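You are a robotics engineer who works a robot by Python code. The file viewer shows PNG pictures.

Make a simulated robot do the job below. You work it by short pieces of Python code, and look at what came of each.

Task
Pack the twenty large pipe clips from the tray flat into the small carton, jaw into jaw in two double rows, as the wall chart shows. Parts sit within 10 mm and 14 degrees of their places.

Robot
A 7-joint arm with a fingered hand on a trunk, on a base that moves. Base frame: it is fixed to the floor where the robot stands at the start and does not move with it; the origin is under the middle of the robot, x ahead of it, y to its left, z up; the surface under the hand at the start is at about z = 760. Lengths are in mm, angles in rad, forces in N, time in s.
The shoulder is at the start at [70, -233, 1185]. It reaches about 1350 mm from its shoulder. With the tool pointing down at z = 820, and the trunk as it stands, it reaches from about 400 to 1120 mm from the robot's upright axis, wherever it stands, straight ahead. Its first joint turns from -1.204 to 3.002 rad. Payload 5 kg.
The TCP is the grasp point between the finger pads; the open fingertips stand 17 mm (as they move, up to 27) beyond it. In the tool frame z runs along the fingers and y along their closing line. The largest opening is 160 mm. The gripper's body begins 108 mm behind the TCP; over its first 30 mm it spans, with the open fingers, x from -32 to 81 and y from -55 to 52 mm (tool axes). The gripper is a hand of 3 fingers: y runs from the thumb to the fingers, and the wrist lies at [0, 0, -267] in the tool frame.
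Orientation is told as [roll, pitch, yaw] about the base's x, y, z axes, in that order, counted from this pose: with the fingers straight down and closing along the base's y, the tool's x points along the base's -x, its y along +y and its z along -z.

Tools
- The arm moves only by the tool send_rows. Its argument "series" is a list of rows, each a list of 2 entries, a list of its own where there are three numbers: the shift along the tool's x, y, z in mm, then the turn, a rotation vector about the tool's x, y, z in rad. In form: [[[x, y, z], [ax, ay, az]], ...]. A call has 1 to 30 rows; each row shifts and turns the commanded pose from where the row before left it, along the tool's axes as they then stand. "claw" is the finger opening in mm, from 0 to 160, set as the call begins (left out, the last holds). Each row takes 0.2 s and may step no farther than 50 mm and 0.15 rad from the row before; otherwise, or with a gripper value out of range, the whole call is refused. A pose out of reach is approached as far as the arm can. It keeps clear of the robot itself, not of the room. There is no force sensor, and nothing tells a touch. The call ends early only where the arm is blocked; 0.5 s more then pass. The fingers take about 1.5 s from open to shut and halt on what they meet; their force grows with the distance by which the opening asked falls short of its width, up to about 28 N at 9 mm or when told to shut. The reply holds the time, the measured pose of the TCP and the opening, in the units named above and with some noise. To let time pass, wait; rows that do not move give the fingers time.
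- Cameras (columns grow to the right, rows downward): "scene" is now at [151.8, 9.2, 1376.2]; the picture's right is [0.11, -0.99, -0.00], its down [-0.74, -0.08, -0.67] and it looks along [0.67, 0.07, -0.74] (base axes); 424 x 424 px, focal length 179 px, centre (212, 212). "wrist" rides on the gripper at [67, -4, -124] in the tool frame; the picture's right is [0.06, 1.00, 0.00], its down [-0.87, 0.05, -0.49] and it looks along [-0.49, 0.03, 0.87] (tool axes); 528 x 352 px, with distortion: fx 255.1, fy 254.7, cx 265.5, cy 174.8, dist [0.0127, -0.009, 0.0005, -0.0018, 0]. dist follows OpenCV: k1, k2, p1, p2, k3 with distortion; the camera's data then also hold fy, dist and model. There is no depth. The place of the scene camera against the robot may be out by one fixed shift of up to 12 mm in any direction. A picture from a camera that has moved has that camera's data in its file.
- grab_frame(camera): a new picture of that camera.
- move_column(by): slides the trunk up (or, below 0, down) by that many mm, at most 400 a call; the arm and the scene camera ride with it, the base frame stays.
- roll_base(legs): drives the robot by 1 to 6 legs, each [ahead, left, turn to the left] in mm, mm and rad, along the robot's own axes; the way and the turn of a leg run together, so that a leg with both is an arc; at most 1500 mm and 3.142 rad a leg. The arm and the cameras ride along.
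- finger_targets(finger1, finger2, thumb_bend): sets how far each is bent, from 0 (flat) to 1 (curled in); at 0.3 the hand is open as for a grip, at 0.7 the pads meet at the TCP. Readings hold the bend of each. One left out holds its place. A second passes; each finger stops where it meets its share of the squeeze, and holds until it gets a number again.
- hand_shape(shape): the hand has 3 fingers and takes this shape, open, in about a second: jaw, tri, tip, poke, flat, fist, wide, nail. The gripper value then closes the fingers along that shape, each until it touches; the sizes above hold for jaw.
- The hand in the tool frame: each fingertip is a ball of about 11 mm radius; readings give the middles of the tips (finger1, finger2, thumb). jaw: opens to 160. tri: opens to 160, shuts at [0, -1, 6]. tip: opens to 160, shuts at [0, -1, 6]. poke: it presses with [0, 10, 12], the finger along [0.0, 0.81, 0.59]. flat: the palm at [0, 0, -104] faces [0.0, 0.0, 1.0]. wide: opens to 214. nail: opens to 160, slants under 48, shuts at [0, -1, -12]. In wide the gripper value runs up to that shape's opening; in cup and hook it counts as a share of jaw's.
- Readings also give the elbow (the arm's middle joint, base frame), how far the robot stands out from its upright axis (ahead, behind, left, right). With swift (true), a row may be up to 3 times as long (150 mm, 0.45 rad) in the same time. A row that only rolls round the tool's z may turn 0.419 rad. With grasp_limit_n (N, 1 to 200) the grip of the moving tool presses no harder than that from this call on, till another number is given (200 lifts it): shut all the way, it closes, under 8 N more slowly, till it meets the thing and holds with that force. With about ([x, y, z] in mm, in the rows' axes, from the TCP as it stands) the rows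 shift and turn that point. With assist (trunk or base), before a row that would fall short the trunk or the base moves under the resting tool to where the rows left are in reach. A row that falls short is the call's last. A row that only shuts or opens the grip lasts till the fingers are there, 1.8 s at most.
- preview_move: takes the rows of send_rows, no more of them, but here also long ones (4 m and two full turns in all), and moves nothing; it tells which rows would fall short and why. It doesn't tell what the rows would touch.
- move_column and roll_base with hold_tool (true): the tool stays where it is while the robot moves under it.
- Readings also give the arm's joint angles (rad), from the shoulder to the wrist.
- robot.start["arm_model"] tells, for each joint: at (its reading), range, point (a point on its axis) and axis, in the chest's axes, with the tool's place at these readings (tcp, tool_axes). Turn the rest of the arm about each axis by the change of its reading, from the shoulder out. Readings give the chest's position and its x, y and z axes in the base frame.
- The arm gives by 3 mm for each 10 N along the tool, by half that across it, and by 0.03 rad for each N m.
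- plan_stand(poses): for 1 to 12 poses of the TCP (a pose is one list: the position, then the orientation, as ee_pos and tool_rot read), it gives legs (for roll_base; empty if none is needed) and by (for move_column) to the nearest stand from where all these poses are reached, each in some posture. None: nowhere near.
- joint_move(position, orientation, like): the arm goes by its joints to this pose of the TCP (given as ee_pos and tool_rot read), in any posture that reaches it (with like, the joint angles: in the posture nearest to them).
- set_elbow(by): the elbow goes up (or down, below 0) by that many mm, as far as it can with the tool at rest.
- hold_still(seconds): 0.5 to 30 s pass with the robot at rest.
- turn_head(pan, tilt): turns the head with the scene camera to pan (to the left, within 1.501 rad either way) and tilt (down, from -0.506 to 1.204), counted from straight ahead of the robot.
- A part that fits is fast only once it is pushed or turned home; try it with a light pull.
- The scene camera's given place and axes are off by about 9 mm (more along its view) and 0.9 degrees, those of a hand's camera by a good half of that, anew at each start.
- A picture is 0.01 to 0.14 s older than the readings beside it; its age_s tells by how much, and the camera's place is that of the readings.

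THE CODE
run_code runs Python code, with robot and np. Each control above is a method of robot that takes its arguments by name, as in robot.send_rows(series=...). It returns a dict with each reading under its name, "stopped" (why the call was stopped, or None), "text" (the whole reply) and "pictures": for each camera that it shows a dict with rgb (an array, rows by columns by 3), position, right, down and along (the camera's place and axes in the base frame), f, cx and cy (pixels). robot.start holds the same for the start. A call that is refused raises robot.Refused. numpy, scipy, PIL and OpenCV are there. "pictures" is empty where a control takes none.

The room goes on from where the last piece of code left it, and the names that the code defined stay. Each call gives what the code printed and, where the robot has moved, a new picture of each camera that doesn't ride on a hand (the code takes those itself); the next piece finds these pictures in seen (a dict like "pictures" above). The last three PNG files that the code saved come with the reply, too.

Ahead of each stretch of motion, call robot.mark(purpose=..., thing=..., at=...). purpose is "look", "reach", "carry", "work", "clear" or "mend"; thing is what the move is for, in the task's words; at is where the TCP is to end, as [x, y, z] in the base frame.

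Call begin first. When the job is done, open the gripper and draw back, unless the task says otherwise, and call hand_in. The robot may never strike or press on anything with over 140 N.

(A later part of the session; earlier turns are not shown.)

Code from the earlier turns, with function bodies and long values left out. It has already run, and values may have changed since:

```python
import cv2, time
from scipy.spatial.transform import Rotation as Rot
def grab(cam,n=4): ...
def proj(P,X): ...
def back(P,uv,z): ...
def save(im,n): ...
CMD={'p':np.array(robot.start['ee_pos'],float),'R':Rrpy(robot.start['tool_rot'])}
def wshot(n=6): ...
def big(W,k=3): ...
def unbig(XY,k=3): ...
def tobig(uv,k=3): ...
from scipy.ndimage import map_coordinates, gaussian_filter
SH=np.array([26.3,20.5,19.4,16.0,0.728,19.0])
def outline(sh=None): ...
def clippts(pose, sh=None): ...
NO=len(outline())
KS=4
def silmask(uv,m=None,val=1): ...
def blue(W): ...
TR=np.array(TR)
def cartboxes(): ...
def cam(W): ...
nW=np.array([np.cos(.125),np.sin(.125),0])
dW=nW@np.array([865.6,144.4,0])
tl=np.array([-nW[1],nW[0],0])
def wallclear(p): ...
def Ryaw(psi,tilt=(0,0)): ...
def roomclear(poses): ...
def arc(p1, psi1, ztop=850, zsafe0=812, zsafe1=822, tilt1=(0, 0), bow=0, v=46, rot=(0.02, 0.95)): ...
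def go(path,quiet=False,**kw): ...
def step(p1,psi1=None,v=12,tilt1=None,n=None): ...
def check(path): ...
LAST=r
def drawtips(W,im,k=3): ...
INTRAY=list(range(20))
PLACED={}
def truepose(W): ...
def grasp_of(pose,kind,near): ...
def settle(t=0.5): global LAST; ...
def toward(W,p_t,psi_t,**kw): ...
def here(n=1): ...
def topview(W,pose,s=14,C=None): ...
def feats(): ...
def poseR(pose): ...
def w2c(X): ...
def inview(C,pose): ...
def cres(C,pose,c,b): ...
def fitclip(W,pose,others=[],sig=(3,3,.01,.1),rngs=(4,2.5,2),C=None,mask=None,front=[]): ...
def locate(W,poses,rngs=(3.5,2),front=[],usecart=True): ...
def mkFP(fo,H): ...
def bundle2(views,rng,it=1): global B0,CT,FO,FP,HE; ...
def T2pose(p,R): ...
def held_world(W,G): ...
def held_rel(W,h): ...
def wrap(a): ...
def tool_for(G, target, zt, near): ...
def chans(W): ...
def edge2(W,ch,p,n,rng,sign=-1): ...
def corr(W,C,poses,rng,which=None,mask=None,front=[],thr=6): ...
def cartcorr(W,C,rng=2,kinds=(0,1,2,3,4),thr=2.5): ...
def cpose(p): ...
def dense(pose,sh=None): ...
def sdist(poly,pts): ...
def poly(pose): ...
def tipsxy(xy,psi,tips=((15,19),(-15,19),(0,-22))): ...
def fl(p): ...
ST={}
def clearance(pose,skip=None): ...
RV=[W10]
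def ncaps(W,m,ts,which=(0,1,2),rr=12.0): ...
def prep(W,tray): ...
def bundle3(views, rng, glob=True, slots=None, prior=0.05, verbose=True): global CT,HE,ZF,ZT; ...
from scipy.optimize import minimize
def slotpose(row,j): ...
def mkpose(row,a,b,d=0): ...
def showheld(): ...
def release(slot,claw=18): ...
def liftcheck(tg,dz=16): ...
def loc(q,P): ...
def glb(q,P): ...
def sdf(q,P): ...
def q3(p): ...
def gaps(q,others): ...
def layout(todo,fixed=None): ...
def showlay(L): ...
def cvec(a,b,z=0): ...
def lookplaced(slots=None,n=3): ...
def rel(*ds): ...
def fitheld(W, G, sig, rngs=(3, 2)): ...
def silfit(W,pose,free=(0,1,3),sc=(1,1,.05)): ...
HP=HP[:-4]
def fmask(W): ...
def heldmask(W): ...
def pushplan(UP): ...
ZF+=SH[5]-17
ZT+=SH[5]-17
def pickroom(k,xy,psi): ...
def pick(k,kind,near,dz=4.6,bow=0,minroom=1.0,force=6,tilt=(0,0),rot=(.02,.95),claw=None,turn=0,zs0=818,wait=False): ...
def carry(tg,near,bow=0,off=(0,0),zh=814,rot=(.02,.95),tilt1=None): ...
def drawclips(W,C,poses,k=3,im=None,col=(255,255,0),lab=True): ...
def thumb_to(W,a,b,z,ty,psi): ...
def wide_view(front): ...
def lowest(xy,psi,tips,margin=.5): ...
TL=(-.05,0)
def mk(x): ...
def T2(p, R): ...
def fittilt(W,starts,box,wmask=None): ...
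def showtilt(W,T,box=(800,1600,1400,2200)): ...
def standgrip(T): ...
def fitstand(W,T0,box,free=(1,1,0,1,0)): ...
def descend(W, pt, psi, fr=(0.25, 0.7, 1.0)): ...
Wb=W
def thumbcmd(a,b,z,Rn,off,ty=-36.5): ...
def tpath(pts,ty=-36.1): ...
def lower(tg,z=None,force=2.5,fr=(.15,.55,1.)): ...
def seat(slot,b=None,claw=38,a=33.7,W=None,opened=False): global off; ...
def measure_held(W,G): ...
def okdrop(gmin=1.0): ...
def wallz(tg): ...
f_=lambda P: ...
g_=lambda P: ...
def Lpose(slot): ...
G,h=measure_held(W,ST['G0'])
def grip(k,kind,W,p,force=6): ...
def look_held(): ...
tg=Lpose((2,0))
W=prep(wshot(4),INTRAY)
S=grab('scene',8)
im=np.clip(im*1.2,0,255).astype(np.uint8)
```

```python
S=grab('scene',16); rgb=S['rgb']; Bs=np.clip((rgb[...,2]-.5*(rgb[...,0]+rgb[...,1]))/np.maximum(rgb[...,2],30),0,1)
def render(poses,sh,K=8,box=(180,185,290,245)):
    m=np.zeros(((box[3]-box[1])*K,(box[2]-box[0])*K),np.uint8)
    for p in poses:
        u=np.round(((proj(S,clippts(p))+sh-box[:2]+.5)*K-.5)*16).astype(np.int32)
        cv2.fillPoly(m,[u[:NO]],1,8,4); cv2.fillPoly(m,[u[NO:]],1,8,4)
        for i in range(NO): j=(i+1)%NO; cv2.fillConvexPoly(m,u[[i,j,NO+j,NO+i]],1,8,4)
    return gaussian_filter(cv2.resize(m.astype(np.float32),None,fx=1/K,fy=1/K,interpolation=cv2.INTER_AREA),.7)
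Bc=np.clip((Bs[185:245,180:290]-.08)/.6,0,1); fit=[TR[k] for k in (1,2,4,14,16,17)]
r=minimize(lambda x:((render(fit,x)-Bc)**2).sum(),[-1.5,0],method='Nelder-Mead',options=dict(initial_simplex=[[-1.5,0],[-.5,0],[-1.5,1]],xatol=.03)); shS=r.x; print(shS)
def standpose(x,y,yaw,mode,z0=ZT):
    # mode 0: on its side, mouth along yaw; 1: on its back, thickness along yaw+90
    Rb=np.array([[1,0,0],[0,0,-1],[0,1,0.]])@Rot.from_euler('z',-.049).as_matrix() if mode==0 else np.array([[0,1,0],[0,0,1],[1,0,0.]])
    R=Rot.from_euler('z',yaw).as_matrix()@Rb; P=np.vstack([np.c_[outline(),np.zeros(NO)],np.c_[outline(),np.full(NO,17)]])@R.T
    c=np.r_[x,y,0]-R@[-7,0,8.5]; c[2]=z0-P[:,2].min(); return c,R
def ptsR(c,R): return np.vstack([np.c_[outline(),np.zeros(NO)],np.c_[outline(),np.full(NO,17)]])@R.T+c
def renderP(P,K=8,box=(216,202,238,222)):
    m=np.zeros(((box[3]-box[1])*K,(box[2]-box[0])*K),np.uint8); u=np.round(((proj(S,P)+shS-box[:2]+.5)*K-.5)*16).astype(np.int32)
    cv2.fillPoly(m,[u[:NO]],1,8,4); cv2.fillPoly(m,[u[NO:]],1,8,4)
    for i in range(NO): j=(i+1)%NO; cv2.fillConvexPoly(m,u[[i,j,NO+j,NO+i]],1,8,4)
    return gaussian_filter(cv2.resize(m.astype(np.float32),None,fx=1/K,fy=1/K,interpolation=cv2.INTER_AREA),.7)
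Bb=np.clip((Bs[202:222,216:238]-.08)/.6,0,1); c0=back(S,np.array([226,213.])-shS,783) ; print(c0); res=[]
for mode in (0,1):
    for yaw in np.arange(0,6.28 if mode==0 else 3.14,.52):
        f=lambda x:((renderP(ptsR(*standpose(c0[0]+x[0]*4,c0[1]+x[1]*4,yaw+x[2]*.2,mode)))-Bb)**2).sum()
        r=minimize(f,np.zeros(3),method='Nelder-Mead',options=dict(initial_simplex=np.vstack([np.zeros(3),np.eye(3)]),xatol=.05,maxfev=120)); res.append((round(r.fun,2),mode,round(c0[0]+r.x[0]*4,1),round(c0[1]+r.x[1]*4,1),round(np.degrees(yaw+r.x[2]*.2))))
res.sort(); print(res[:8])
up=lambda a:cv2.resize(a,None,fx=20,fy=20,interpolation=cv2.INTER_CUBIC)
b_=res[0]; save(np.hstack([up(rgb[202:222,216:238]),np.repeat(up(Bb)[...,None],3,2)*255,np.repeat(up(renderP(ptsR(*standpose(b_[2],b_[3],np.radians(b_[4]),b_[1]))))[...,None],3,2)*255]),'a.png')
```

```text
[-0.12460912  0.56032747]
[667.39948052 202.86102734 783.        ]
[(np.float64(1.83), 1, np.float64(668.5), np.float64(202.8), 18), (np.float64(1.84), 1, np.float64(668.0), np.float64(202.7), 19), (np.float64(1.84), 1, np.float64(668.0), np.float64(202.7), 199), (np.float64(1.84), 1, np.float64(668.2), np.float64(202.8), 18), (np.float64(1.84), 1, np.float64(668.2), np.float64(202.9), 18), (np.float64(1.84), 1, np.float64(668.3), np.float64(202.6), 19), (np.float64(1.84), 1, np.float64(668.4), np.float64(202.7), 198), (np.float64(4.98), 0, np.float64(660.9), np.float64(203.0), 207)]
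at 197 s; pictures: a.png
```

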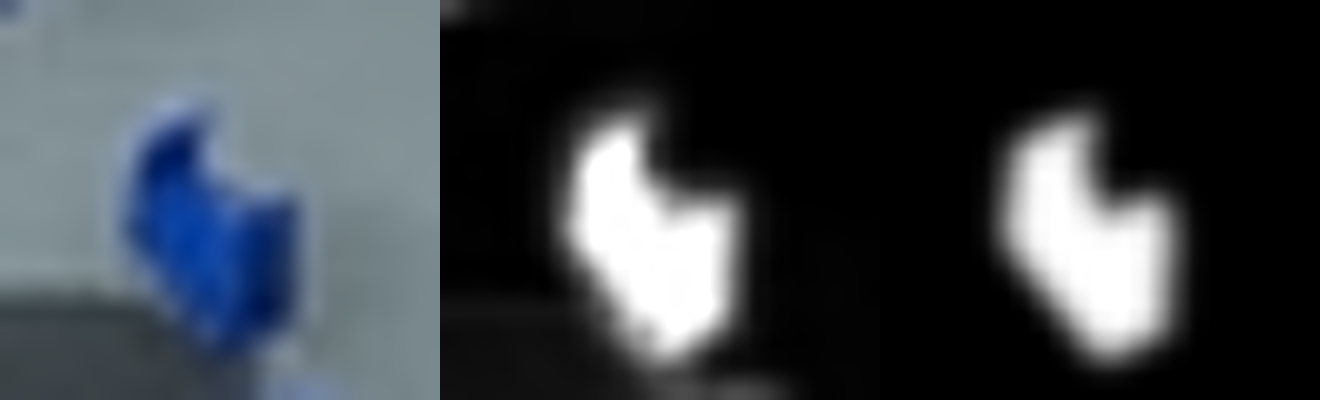

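```python
sp=np.array([668.3,202.8,np.radians(18)]); u_=np.array([-np.sin(sp[2]),np.cos(sp[2])])
ph=np.r_[sp[:2]+u_*(27-28.5),829]
path=arc(ph,sp[2],ztop=846,zsafe0=822,zsafe1=832,tilt1=TL); assert check(path)
robot.mark(purpose='mend',thing='pipe clip standing in the tray',at=fl(ph)); go(path,quiet=True,claw=34,grasp_limit_n=5)
W=prep(wshot(4),INTRAY); print(locate(W,[TR[j] for j in INTRAY]),W['dv'].round(1),LAST['fingertips'],(truepose(W)[0]-CMD['p']).round(1))
T0=T2(*standpose(*sp,1)); save(drawtips(W,drawclips(W,cam(W),[T0]+[TR[j] for j in INTRAY],lab=False)),'a.png')
```

```text
rows 14 every row is in reach clear front/side/cab [8.4e+01 4.1e+01 1.0e+09]
(671, 0.21) [ 0.2  0.4 -0.3  0.3 -0.6 -0.9] [[15.3, 27.0, 5.9], [-15.5, 26.6, 5.8], [-0.2, -29.1, 4.6]] [0.1 2.9 2.6]
at 200 s; pictures: scene, a.png
```

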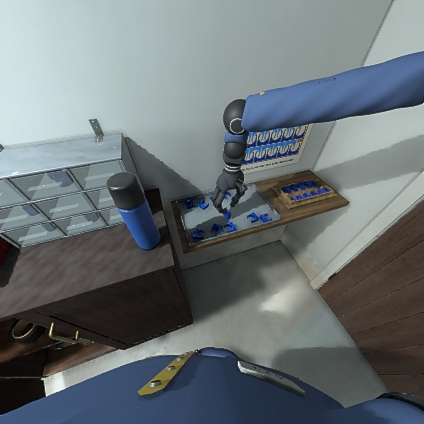

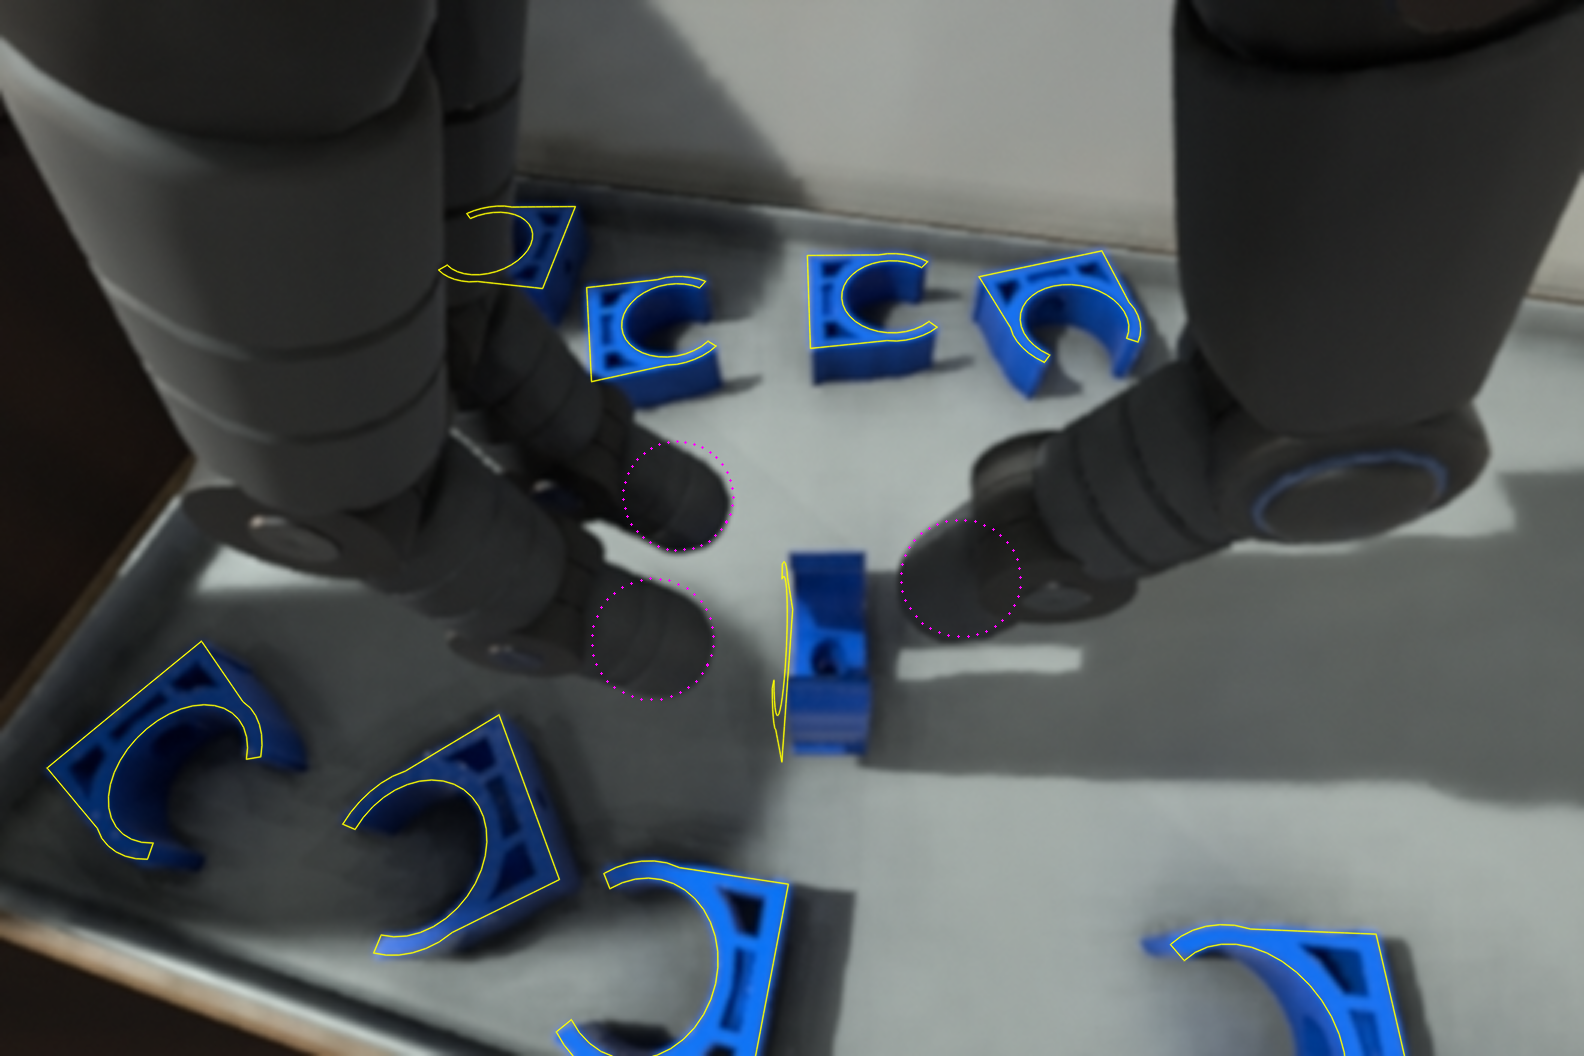

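```python
W['sm']=np.zeros((352,528),np.float32); C=cam(W); Bw=gaussian_filter((blue(W)>22).astype(np.float32),1); u=unbig([(760,520),(895,790)]); x0,y0=u.min(0).astype(int); x1,y1=u.max(0).astype(int)
def f(d):
    m=silmask(proj(C,ptsR(*standpose(*(sp+d*[2,2,.05]),1))))[y0*KS:y1*KS,x0*KS:x1*KS].astype(np.float32); m=gaussian_filter(cv2.resize(m,None,fx=1/KS,fy=1/KS,interpolation=cv2.INTER_AREA),1)
    return ((m-Bw[y0:y1,x0:x1])**2).sum()
r=minimize(f,[1,-1,0],method='Nelder-Mead',options=dict(initial_simplex=np.vstack([np.zeros(3),np.eye(3)])+[1,-1,0],xatol=.02)); sp=sp+r.x*[2,2,.05]; print(sp,np.degrees(sp[2]),r.fun)
u_=np.array([-np.sin(sp[2]),np.cos(sp[2])]); p,R=truepose(W); off=p-CMD['p']; psi=sp[2]; Rn=Ryaw(psi,TL)
def fing(s,z): return (np.r_[sp[:2]+u_*s,z]-Rn@[0,26.8,5.9]-off,Rn,psi,np.array(TL))
path=[fing(28,814),fing(26,803),fing(20,799),fing(12,799),fing(4,799),fing(-3,799.5)]; assert check(path)
robot.mark(purpose='mend',thing='pipe clip standing in the tray',at=fl(path[-1][0])); go(path,quiet=True)
W=prep(wshot(4),INTRAY); print(locate(W,[TR[j] for j in INTRAY]))
p0=np.r_[sp[:2]-u_*36.5,ZT,sp[2]-np.pi/2]; save(drawtips(W,drawclips(W,cam(W),[p0]+[TR[j] for j in INTRAY],lab=False)),'a.png')
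```

```text
[671.57990922 201.36251151   0.35477505] 20.32711287555204 118.02252960205078
rows 6 every row is in reach clear front/side/cab [130. 532. 186.]
(505, 0.2)
at 202 s; pictures: scene, a.png
```

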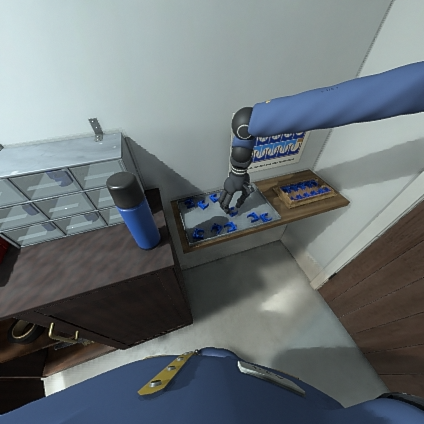

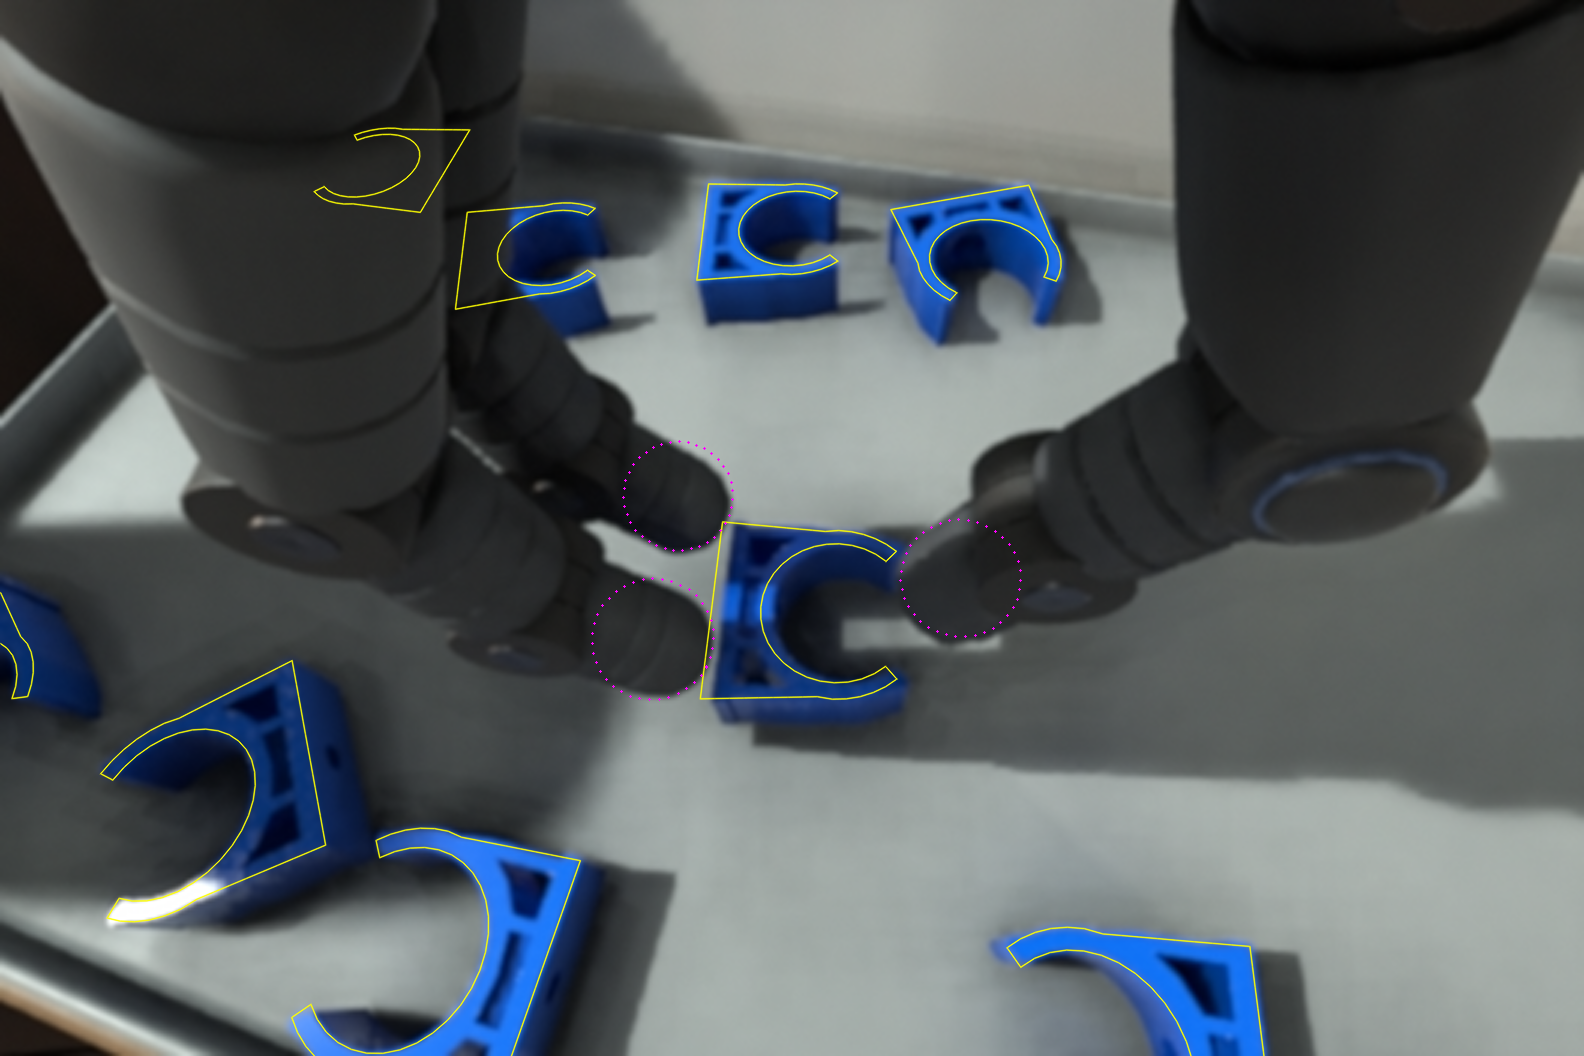

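```python
def down_and_grip(k,kind,W,p,zg,psi,turn=0,shift=0,force=5,claw=None,fr=(.3,.75,1.)):
    oth=[TR[j] for j in INTRAY if j!=k]; xy,psi=gpose(p,kind,psi,turn,shift)
    go(descend(W,np.r_[xy,zg],psi,fr),quiet=True,**({'claw':claw} if claw else {}))
    for it in range(2):
        W=prep(wshot(3),INTRAY); q=locate(W,[TR[j] for j in INTRAY]+list(PLACED.values())); o=truepose(W)[0]-np.r_[xy,zg]; p,n,med,sd=fitclip(W,TR[k],oth,mask=heldmask(W)); print(' down',q,o.round(2),(p-TR[k]).round(2),LAST['fingertips']); ST['Wd']=W; ST['pd']=p
        if it or not .45<o[2]<1.6: break
        go(rel((0,0,-o[2]-.5)),quiet=True)
    assert -1.3<o[2]<.7 and np.linalg.norm(o[:2])<2.5
    return grip(k,kind,W,p,force)
def gpose(p,kind,near,turn=0,shift=0):
    xy,psi=grasp_of(p+[0,0,0,np.radians(turn)],kind,near); return xy+shift*Ryaw(psi)[:2,0],psi
def pick(k,kind,near,dz=3.8,bow=0,minroom=1.0,force=5,tilt=TL,rot=(.02,.95),claw=18.5,turn=0,shift=0,zs0=818,wait=False):
    zg=TR[k][2]+SH[5]+dz; xy,psi=gpose(TR[k],kind,np.radians(near),turn,shift); room=pickroom(k,xy,psi); print('clip',k,'psi',round(np.degrees(psi)),'room',room)
    path=arc(np.r_[xy,max(zg+23,807)]-[.5,2,1.5],psi,ztop=838 if zs0>812 else 0,zsafe0=zs0,zsafe1=min(814,zs0),bow=bow,tilt1=tilt,rot=rot)
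    assert room[0]>minroom and check(path)
    robot.mark(purpose='reach',thing='pipe clip in the tray',at=fl(np.r_[xy,zg])); go(path,quiet=True,**({'claw':claw} if claw else {}))
    if wait: settle(1.0)
    W=prep(wshot(3),INTRAY); oth=[TR[j] for j in INTRAY if j!=k]
    q=locate(W,[TR[j] for j in INTRAY]+list(PLACED.values())); p,n,med,sd=fitclip(W,TR[k],oth); print(' hover',q,(truepose(W)[0]-CMD['p']).round(1),'clip moved',(p-TR[k]).round(2),n,med,'elbow',int(wallclear(LAST['elbow'])-90),LAST['fingertips'])
    ST['Wh']=W; assert n>30 and med<.5 and LAST['fingertips'][0][1]>17 and LAST['fingertips'][2][1]<-19; TR[k]=p
    return down_and_grip(k,kind,W,p,zg,psi,turn,shift,force)
p1,n,med,sd=fitclip(W,p0+np.r_[-u_*2.5,0,0],[TR[j] for j in INTRAY],rngs=(6,4,2.5,2)); print(p1,n,med); assert med<.4
TR[7]=p1; INTRAY.append(7); xy,psi=gpose(p1,0,CMD['psi']); print(xy-truepose(W)[0][:2],np.degrees(psi))
robot.mark(purpose='reach',thing='pipe clip in the tray',at=fl(np.r_[xy,783.7]))
down_and_grip(7,0,W,p1,ZT+17+3.8,psi,claw=18.5,fr=(0,0,0,.05,.4,.8,1.))
W=ST['Wg']; save(drawclips(W,cam(W),[held_world(W,ST['G'])],lab=False,im=np.clip(big(W)*1.3,0,255).astype(np.uint8))[200:,400:1400],'a.png')
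```

```text
[684.97282129 165.16389939 762.92356318  -1.2133467 ] 102 0.3
[-4.73764772 14.39233883] 20.480355098626422
 down (580, 0.25) [0.32 0.33 0.69] [-0.06 -0.2   0.   -0.01] [[15.6, 19.7, 7.0], [-15.1, 19.7, 6.8], [-0.2, -20.7, 5.1]]
 down (570, 0.22) [ 0.31 -0.49  0.36] [-0.07 -0.18  0.   -0.01] [[15.6, 19.7, 7.0], [-15.1, 19.7, 6.8], [-0.2, -20.7, 5.1]]
 gap 5.5 [[15.2, 13.7, 7.1], [-15.0, 13.8, 7.2], [0.1, -15.9, 4.6]] before [  0.38 -23.25  19.96]
 shut [ -0.47 -23.07  19.93] -0.3 78 0.38 pads [9.6, 9.5, 9.5]
at 205 s; pictures: scene, a.png
```

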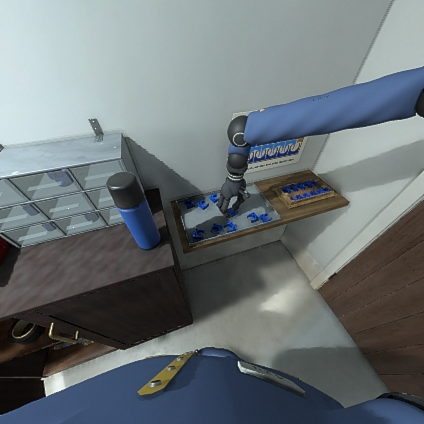

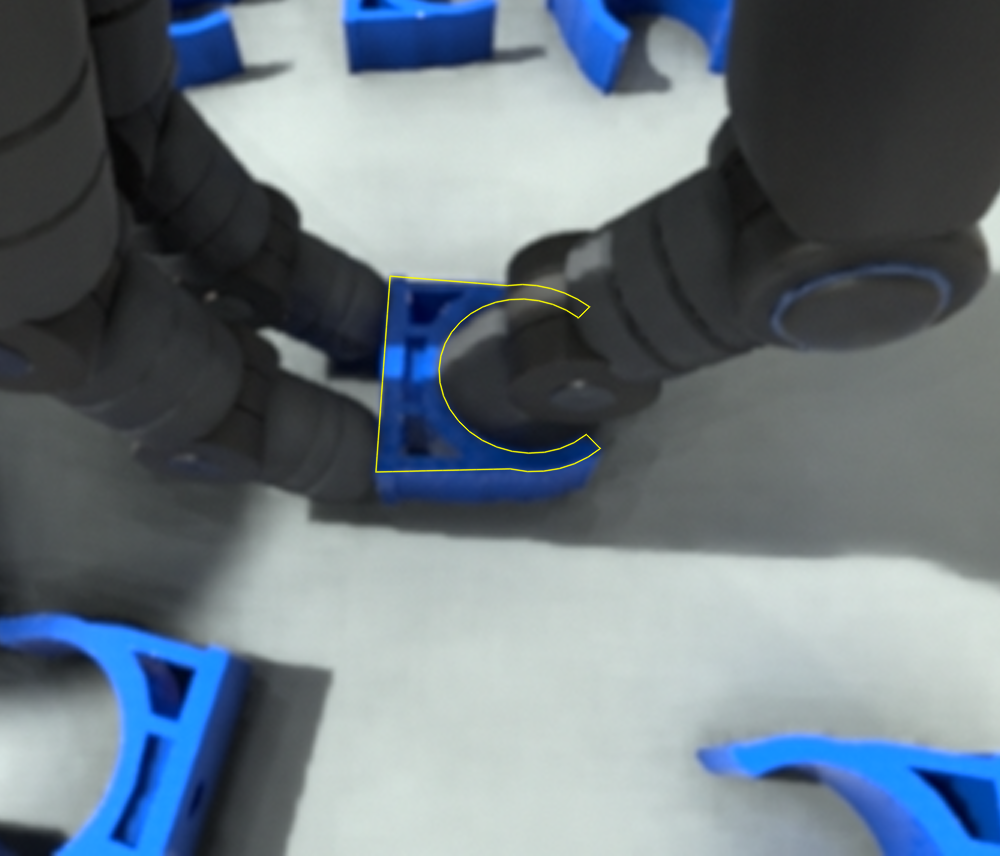

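```python
def lowest(xy,psi,tips,margin=.5):
    R=Ryaw(psi,CMD['tilt']); z=ZF-(R@ST['G'][0])[2]+.3; top=ZF+SH[5]; near=[poly(q) for q in PLACED.values() if np.linalg.norm(q[:2]-xy)<75]
    for t in list(tips)+[(15,18.8,6.6),(-15,18.8,6.4),(0,-21.5,5.1)]:
        sg=np.sign(t[1]); v=R@np.array(t); c=xy+v[:2]; L_=w2c(np.r_[c,0]); rr=11 if sg>0 else 11.5
        for d,tp in [(np.hypot(max(b[0]-L_[0],L_[0]-b[1],0),max(b[2]-L_[1],L_[1]-b[3],0)),b[5]) for b in cartboxes()]+[(max(sdist(q,[c])[0],0),top) for q in near]:
            if d<rr: z=max(z,tp+np.sqrt(rr*rr-d*d)-v[2]+margin)
        dn=15.3 if sg>0 else 14.3
        for dx in (-6,-3,0,3,6):
            for dy in ((-3.5,0,3.5,7) if sg>0 else (-1,2,5,9)):
                v=R@[t[0]+dx,t[1]+sg*dy,t[2]+dn]; c=xy+v[:2]; L_=w2c(np.r_[c,0])
                for b in cartboxes():
                    if max(b[0]-L_[0],L_[0]-b[1],b[2]-L_[1],L_[1]-b[3])<.4: z=max(z,b[5]-v[2]+margin)
                if z<top-v[2]+margin and any(sdist(q,[c])[0]<1 for q in near): z=top-v[2]+margin
    return z
tg=Lpose((2,0)); pt,psi=tool_for(ST['G'],tg,814,np.radians(97)); print(w2c(pt),np.degrees(psi),lowest(pt[:2],psi,LAST['fingertips']),roomclear([(pt,Ryaw(psi,TL))]))
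i=np.argmin(wallclear(HP@Ryaw(psi,TL).T+pt)); print(HP[i]); print(cartboxes())
path=arc(pt,psi,ztop=836,zsafe0=810,zsafe1=820,tilt1=TL); check(path)
```

```text
[  6.31406929 -97.50656176 814.        ] 97.03540239576404 802.6701441488946 [ 94.  11. 743.]
[  92.  -20. -145.]
[(np.float64(55.67091278007419), np.float64(58.45454241570455), np.float64(-122.83983856466462), np.float64(122.83983856466462), np.float64(761.8815928648927), np.float64(787.645890208473)), (np.float64(-58.45454241570455), np.float64(-55.67091278007419), np.float64(-122.83983856466462), np.float64(122.83983856466462), np.float64(761.8815928648927), np.float64(787.645890208473)), (np.float64(-55.67091278007419), np.float64(55.67091278007419), np.float64(120.05620892903426), np.float64(122.83983856466462), np.float64(761.8815928648927), np.float64(787.645890208473)), (np.float64(-55.67091278007419), np.float64(55.67091278007419), np.float64(-122.83983856466462), np.float64(-120.05620892903426), np.float64(761.8815928648927), np.float64(787.645890208473)), (np.float64(-55.67091278007419), np.float64(-42.896700321377196), np.float64(99.9970583887013), np.float64(120.05620892903426), np.float64(761.8815928648927), np.float64(779.1696741283364)), (np.float64(0.3779249023428229), np.float64(13.152137361039813), np.float64(99.9970583887013), np.float64(120.05620892903426), np.float64(761.8815928648927), np.float64(779.1696741283364)), (np.float64(-12.479984877672354), np.float64(0.29422758102463564), np.float64(-120.05620892903426), np.float64(-99.9970583887013), np.float64(761.8815928648927), np.float64(779.1696741283364)), (np.float64(42.896700321377196), np.float64(55.67091278007419), np.float64(-120.05620892903426), np.float64(-99.9970583887013), np.float64(761.8815928648927), np.float64(779.1696741283364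))]
rows 14 every row is in reach clear front/side/cab [ 92.  11. 201.]
at 205 s; pictures: scene
```

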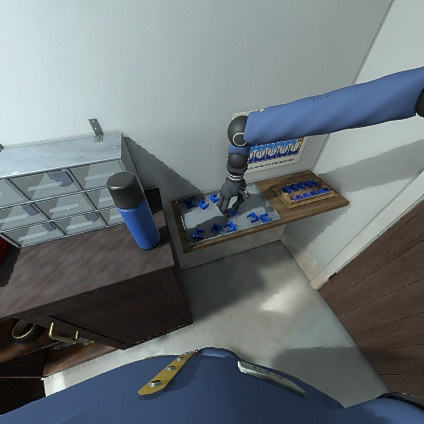

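```python
ims=[]
for Wv in (RV[-3],RV[-1]):
    C=cam(Wv); im=np.clip(big(Wv)*1.0,0,255).astype(np.uint8).copy()
    for dd,col in ((0,(255,0,0)),(10,(0,160,0))):
        c=nW*dW+tl*(-519+dd); 
        for z in np.arange(600,900,6):
            q=tobig(proj(C,np.r_[c[:2],z]),3); cv2.circle(im,(int(q[0]),int(q[1])),2,col,-1)
        for s_ in np.arange(0,330,8):
            q=tobig(proj(C,np.r_[(c-nW*s_)[:2],760]),3); cv2.circle(im,(int(q[0]),int(q[1])),2,col,-1)
    ims.append(im[:520,200:1300])
save(np.vstack(ims),'a.png'); print(nW,tl,nW@tl)
```

```text
[0.99219767 0.12467473 0.        ] [-0.12467473  0.99219767  0.        ] -6.790516410359409e-18
at 205 s; pictures: a.png
```

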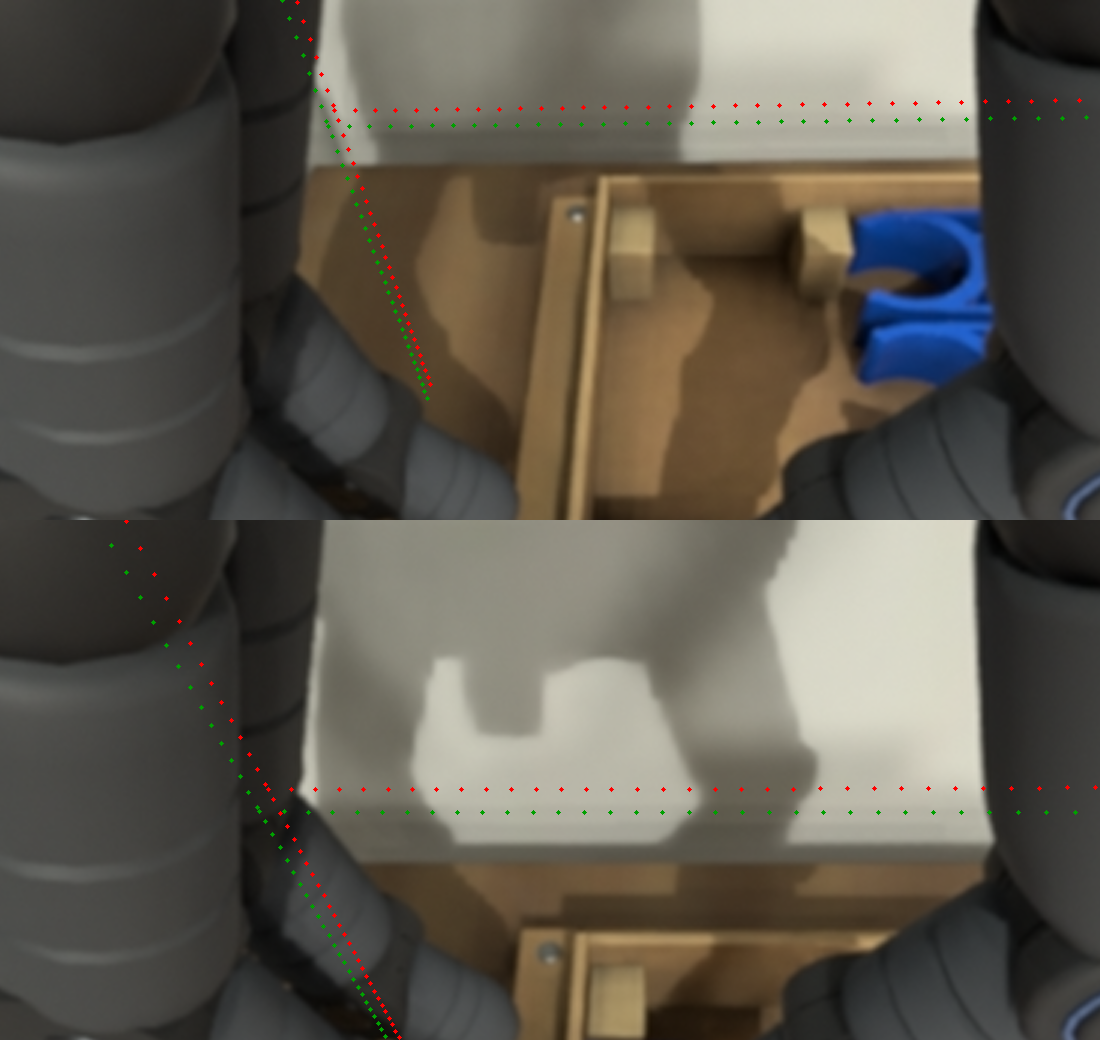

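```python
ims=[]
for Wv in (RV[-4],Wb):
    C=cam(Wv); im=np.clip((big(Wv,6)-60)*1.7,0,255).astype(np.uint8).copy(); q0=tobig(proj(C,np.r_[(nW*dW-tl*519)[:2],780]),6).astype(int)
    for dd,col in ((0,(255,0,0)),(10,(0,160,0))):
        c=nW*dW+tl*(-519+dd)
        for z in np.arange(700,900,8):
            q=tobig(proj(C,np.r_[c[:2],z]),6); cv2.circle(im,(int(q[0]),int(q[1])),2,col,-1)
    ims.append(im[0:500,q0[0]-250:q0[0]+250])
save(np.hstack(ims),'a.png')
```

```text
at 205 s; pictures: a.png
```

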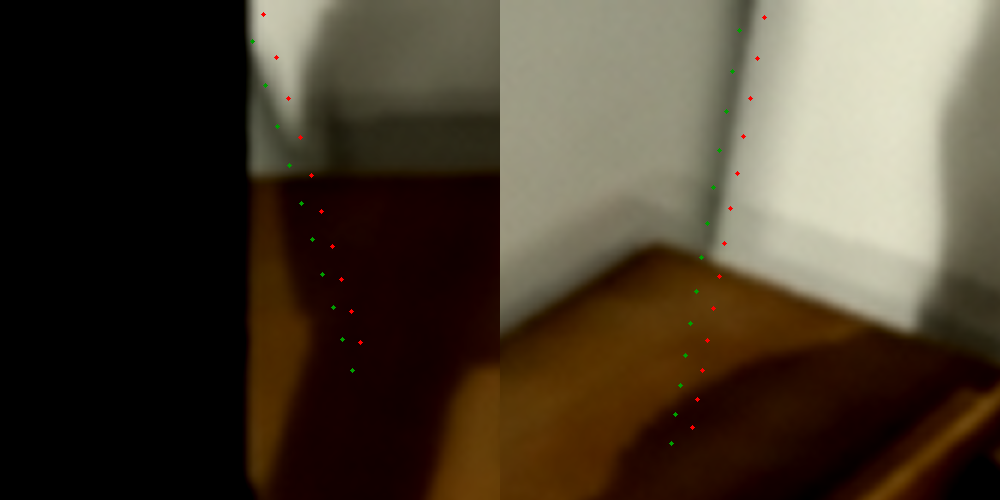

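```python
ims=[]
for Wv in (RV[1],RV[0]):
    C=cam(Wv); im=np.clip((big(Wv,2)-20)*1.3,0,255).astype(np.uint8).copy(); print(w2c(C['position']))
    for dd,col in ((0,(255,0,0)),(10,(0,160,0))):
        c=nW*dW+tl*(-519+dd)
        for z in np.arange(0,900,15):
            q=tobig(proj(C,np.r_[c[:2],z]),2); cv2.circle(im,(int(q[0]),int(q[1])),1,col,-1)
        for s_ in np.arange(0,900,25):
            q=tobig(proj(C,np.r_[(c-nW*s_)[:2],0]),2); cv2.circle(im,(int(q[0]),int(q[1])),1,col,-1)
    ims.append(im)
save(np.vstack(ims),'a.png')
```

```text
[ -83.47864338 -138.88067768  928.35862629]
[ -49.82004092 -119.38809474  928.32676665]
Traceback (most recent call last):
  File "code111", line 7, in <module>
    q=tobig(proj(C,np.r_[c[:2],z]),2); cv2.circle(im,(int(q[0]),int(q[1])),1,col,-1)
                                       ~~~~~~~~~~^^^^^^^^^^^^^^^^^^^^^^^^^^^^^^^^^^^
cv2.error: OpenCV(4.12.0) :-1: error: (-5:Bad argument) in function 'circle'
> Overload resolution failed:
>  - Can't parse 'center'. Sequence item with index 0 has a wrong type
>  - Can't parse 'center'. Sequence item with index 0 has a wrong type
at 205 s; pictures: none, as the robot has not moved
```

```python
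ims=[]
def dot(im,C,X,col,k=2):
    if (X-C['position'])@C['along']<.5*np.linalg.norm(X-C['position']): return
    q=tobig(proj(C,X),k); cv2.circle(im,(int(q[0]),int(q[1])),1,col,-1)
for Wv in (RV[1],RV[0]):
    C=cam(Wv); im=np.clip((big(Wv,2)-20)*1.3,0,255).astype(np.uint8).copy()
    for dd,col in ((0,(255,0,0)),(10,(0,160,0))):
        c=nW*dW+tl*(-519+dd)
        for z in np.arange(0,900,15): dot(im,C,np.r_[c[:2],z],col)
        for s_ in np.arange(0,900,25): dot(im,C,np.r_[(c-nW*s_)[:2],0],col)
    ims.append(im)
save(np.vstack(ims),'a.png')
```

```text
at 205 s; pictures: a.png
```

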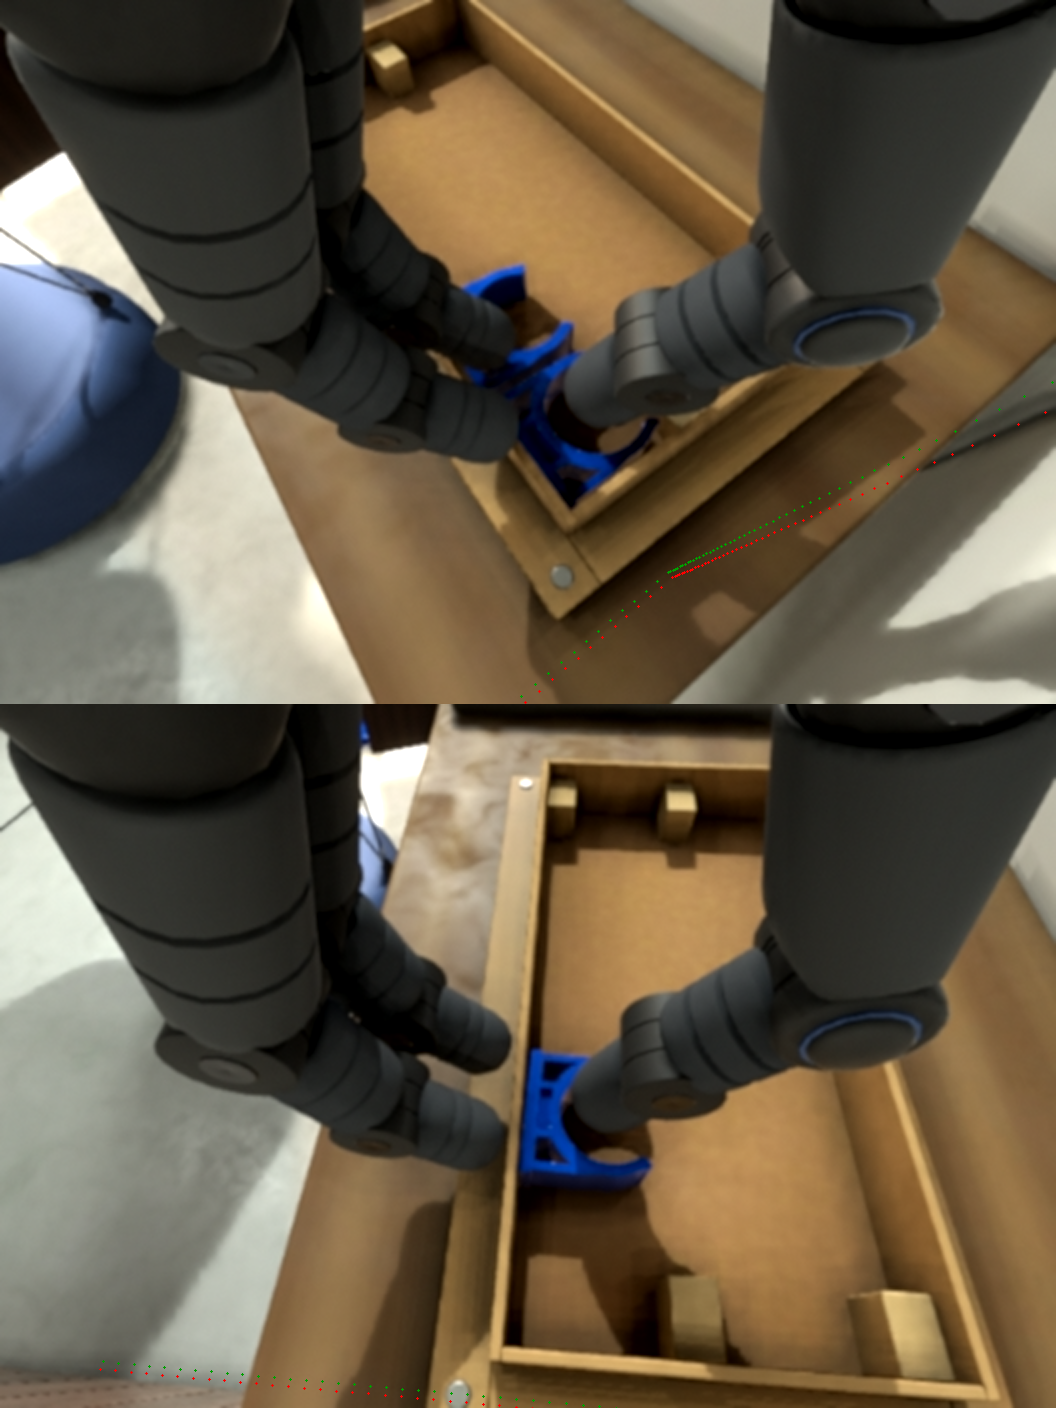

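```python
W=carry(tg,97,off=(-0.6,-1.6),zh=812); print('err',(cpose(ST['h'])-cpose(tg)).round(2),clearance(ST['h'])); showheld()
```

```text
rows 15 every row is in reach clear front/side/cab [ 93.   9. 201.]
held [ -0.26 -21.39  21.65] yaw -0.47 tilt [ 0.01  -0.012] n 67 0.27 | free [  0.2 -21.3  21.1] [-0.003 -0.013] 0.18
 view (615, 0.24) [ 0.4  0.1  1.3 -1.4  0.3 -0.4] held at [ 24.84 -97.58   0.29] z 792.2 tool-cmd [-1.3  1.1  2.9] gap 5.9 elbow 130
err [-3.51 -0.36  0.29] {'wall': 1.6, 'block': -2.0, (1, 4): 4.5}
at 209 s; pictures: scene, a.png
```

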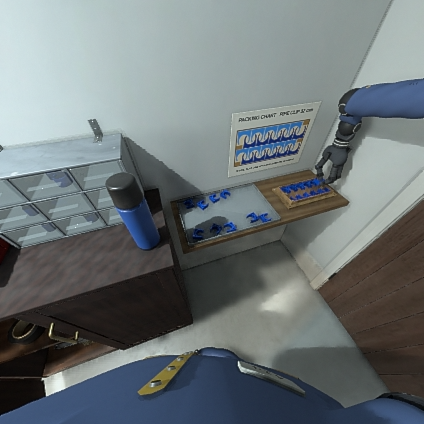

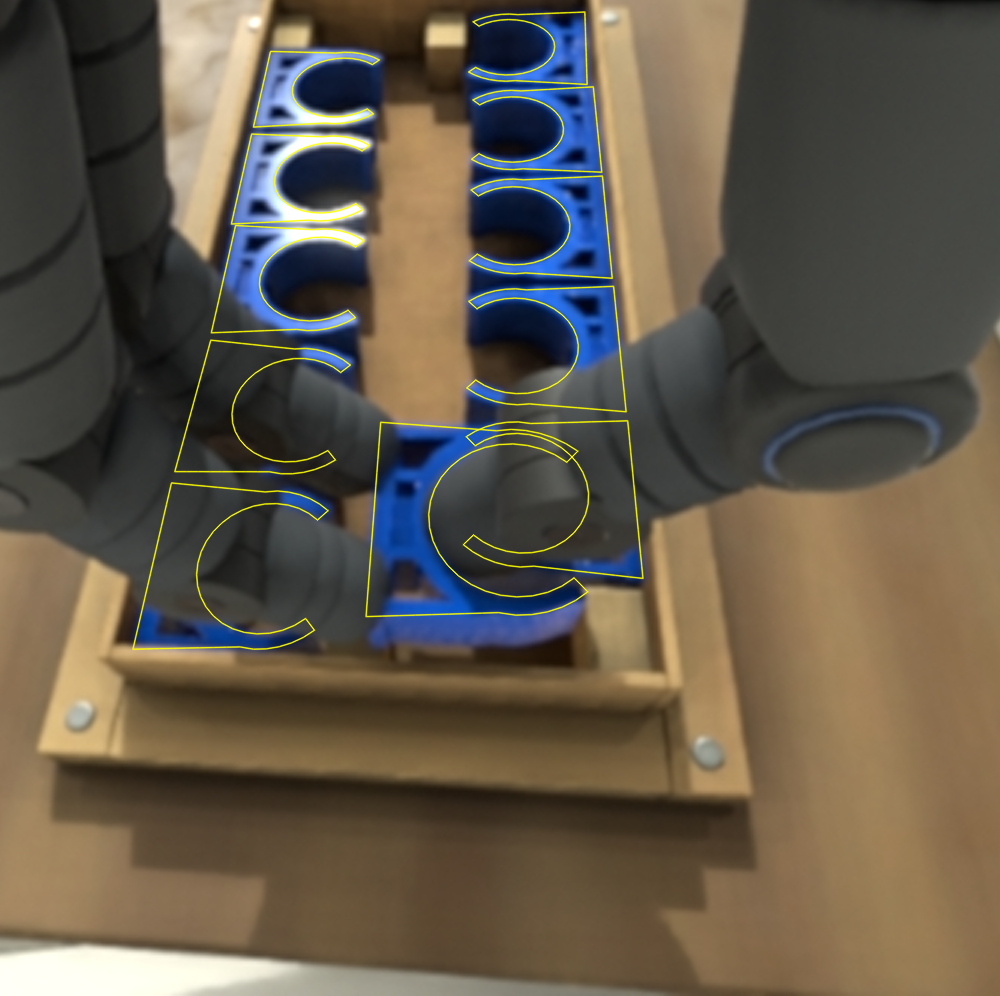

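```python
print(LAST['fingertips'])
tg=mkpose(2,28.45,-97.0); lower(tg,fr=(.1,.3,.7,1.)); showheld()
```

```text
[[15.3, 13.2, 5.8], [-15.4, 12.8, 6.1], [0.6, -14.1, 5.2]]
held [ -0.33 -21.25  20.72] yaw -1.14 tilt [ 0.007 -0.036] n 65 0.32 | free [ -0.2 -21.9  20. ] [ 0.006 -0.081] 0.34
 view (673, 0.25) [-0.1 -1.3  0.1 -1.2  0.7 -0.3] held at [ 29.83 -95.89   0.97] z 780.3 tool-cmd [-0.1  2.2  3.8] gap 6.6 elbow 137
 target [ 28.45 -97.     0.  ] err [1.38 1.11 0.97] tool z 802.1 of 801.1 {'wall': 3.0, 'block': 0.0, (1, 4): 1.2} [[15.3, 13.2, 5.8], [-14.7, 14.6, 5.6], [0.2, -14.0, 4.1]]
at 210 s; pictures: scene, a.png
```

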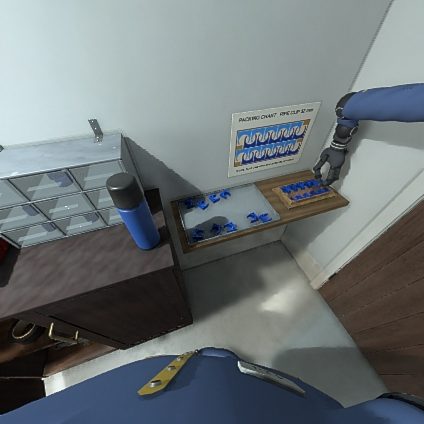

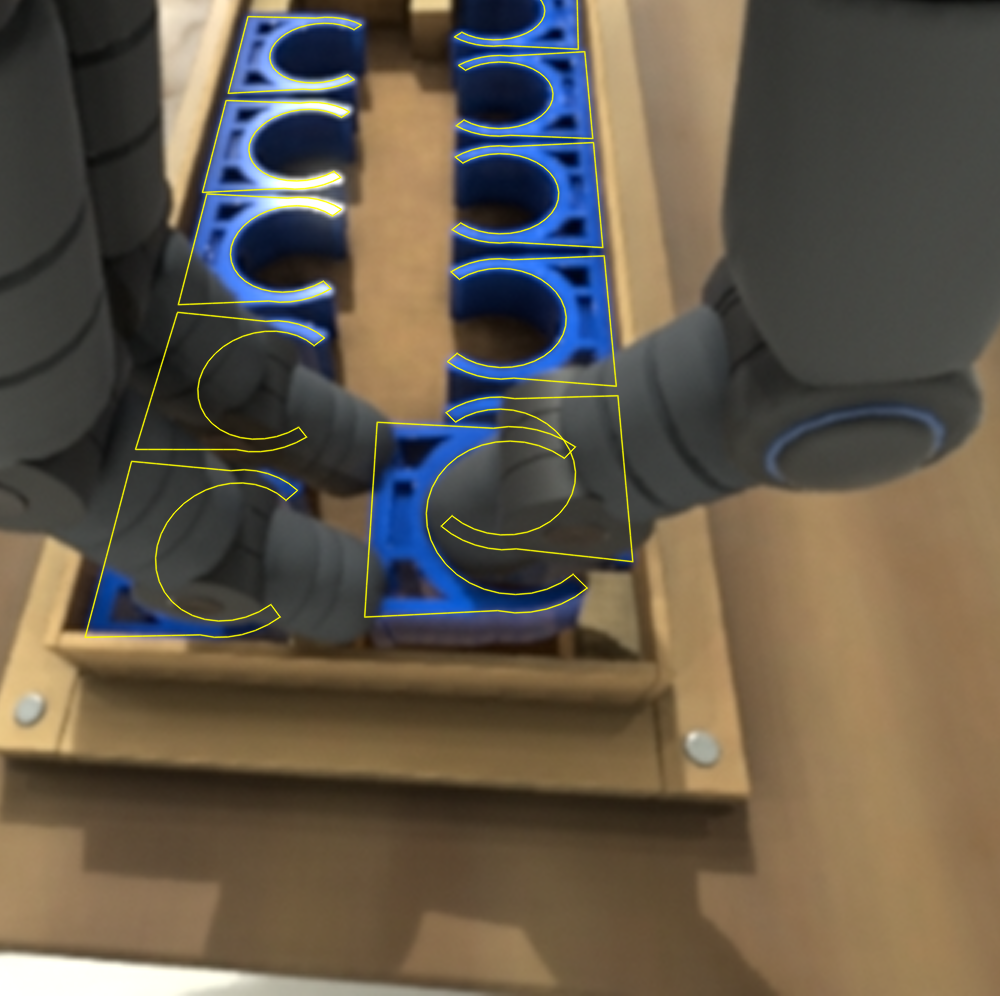

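```python
def nudge(tg,gain=1.0,extra=.3,dz=0):
    e=cpose(tg)-cpose(ST['h']); d=e[:2]*gain+np.where(abs(e[:2])>.5,extra*np.sign(e[:2]),0); dpsi=np.radians(e[2]) if abs(e[2])>.6 else 0
    v=ST['h'][:3]-truepose(ST['W'])[0]; v[2]=0; sh=v-Rot.from_euler('z',dpsi).as_matrix()@v; ps=CMD['psi']+dpsi
    go([(CMD['p']+cvec(d[0],d[1],dz)+sh,Ryaw(ps,CMD['tilt']),ps,CMD['tilt'].copy())],quiet=True); look_held(); print(' err',(cpose(ST['h'])-cpose(tg)).round(2),clearance(ST['h']),ST['q'])
tg=mkpose(2,28.35,-97.0); nudge(tg); showheld()
```

```text
held [ -0.31 -21.3   20.4 ] yaw -1.57 tilt [ 0.011 -0.031] n 63 0.35 | free [  0.  -21.8  19.6] [ 0.007 -0.067] 0.28
 view (672, 0.25) [-0.7  0.5  2.3 -0.3  0.4 -1. ] held at [ 28.13 -97.56   0.38] z 780.9 tool-cmd [-0.   1.9  4.1] gap 5.9 elbow 131
 err [-0.22 -0.56  0.38] {'wall': 1.6, 'block': 1.3, (1, 4): 2.1} (0.35, np.float64(0.0674396737190437))
at 210 s; pictures: scene, a.png
```

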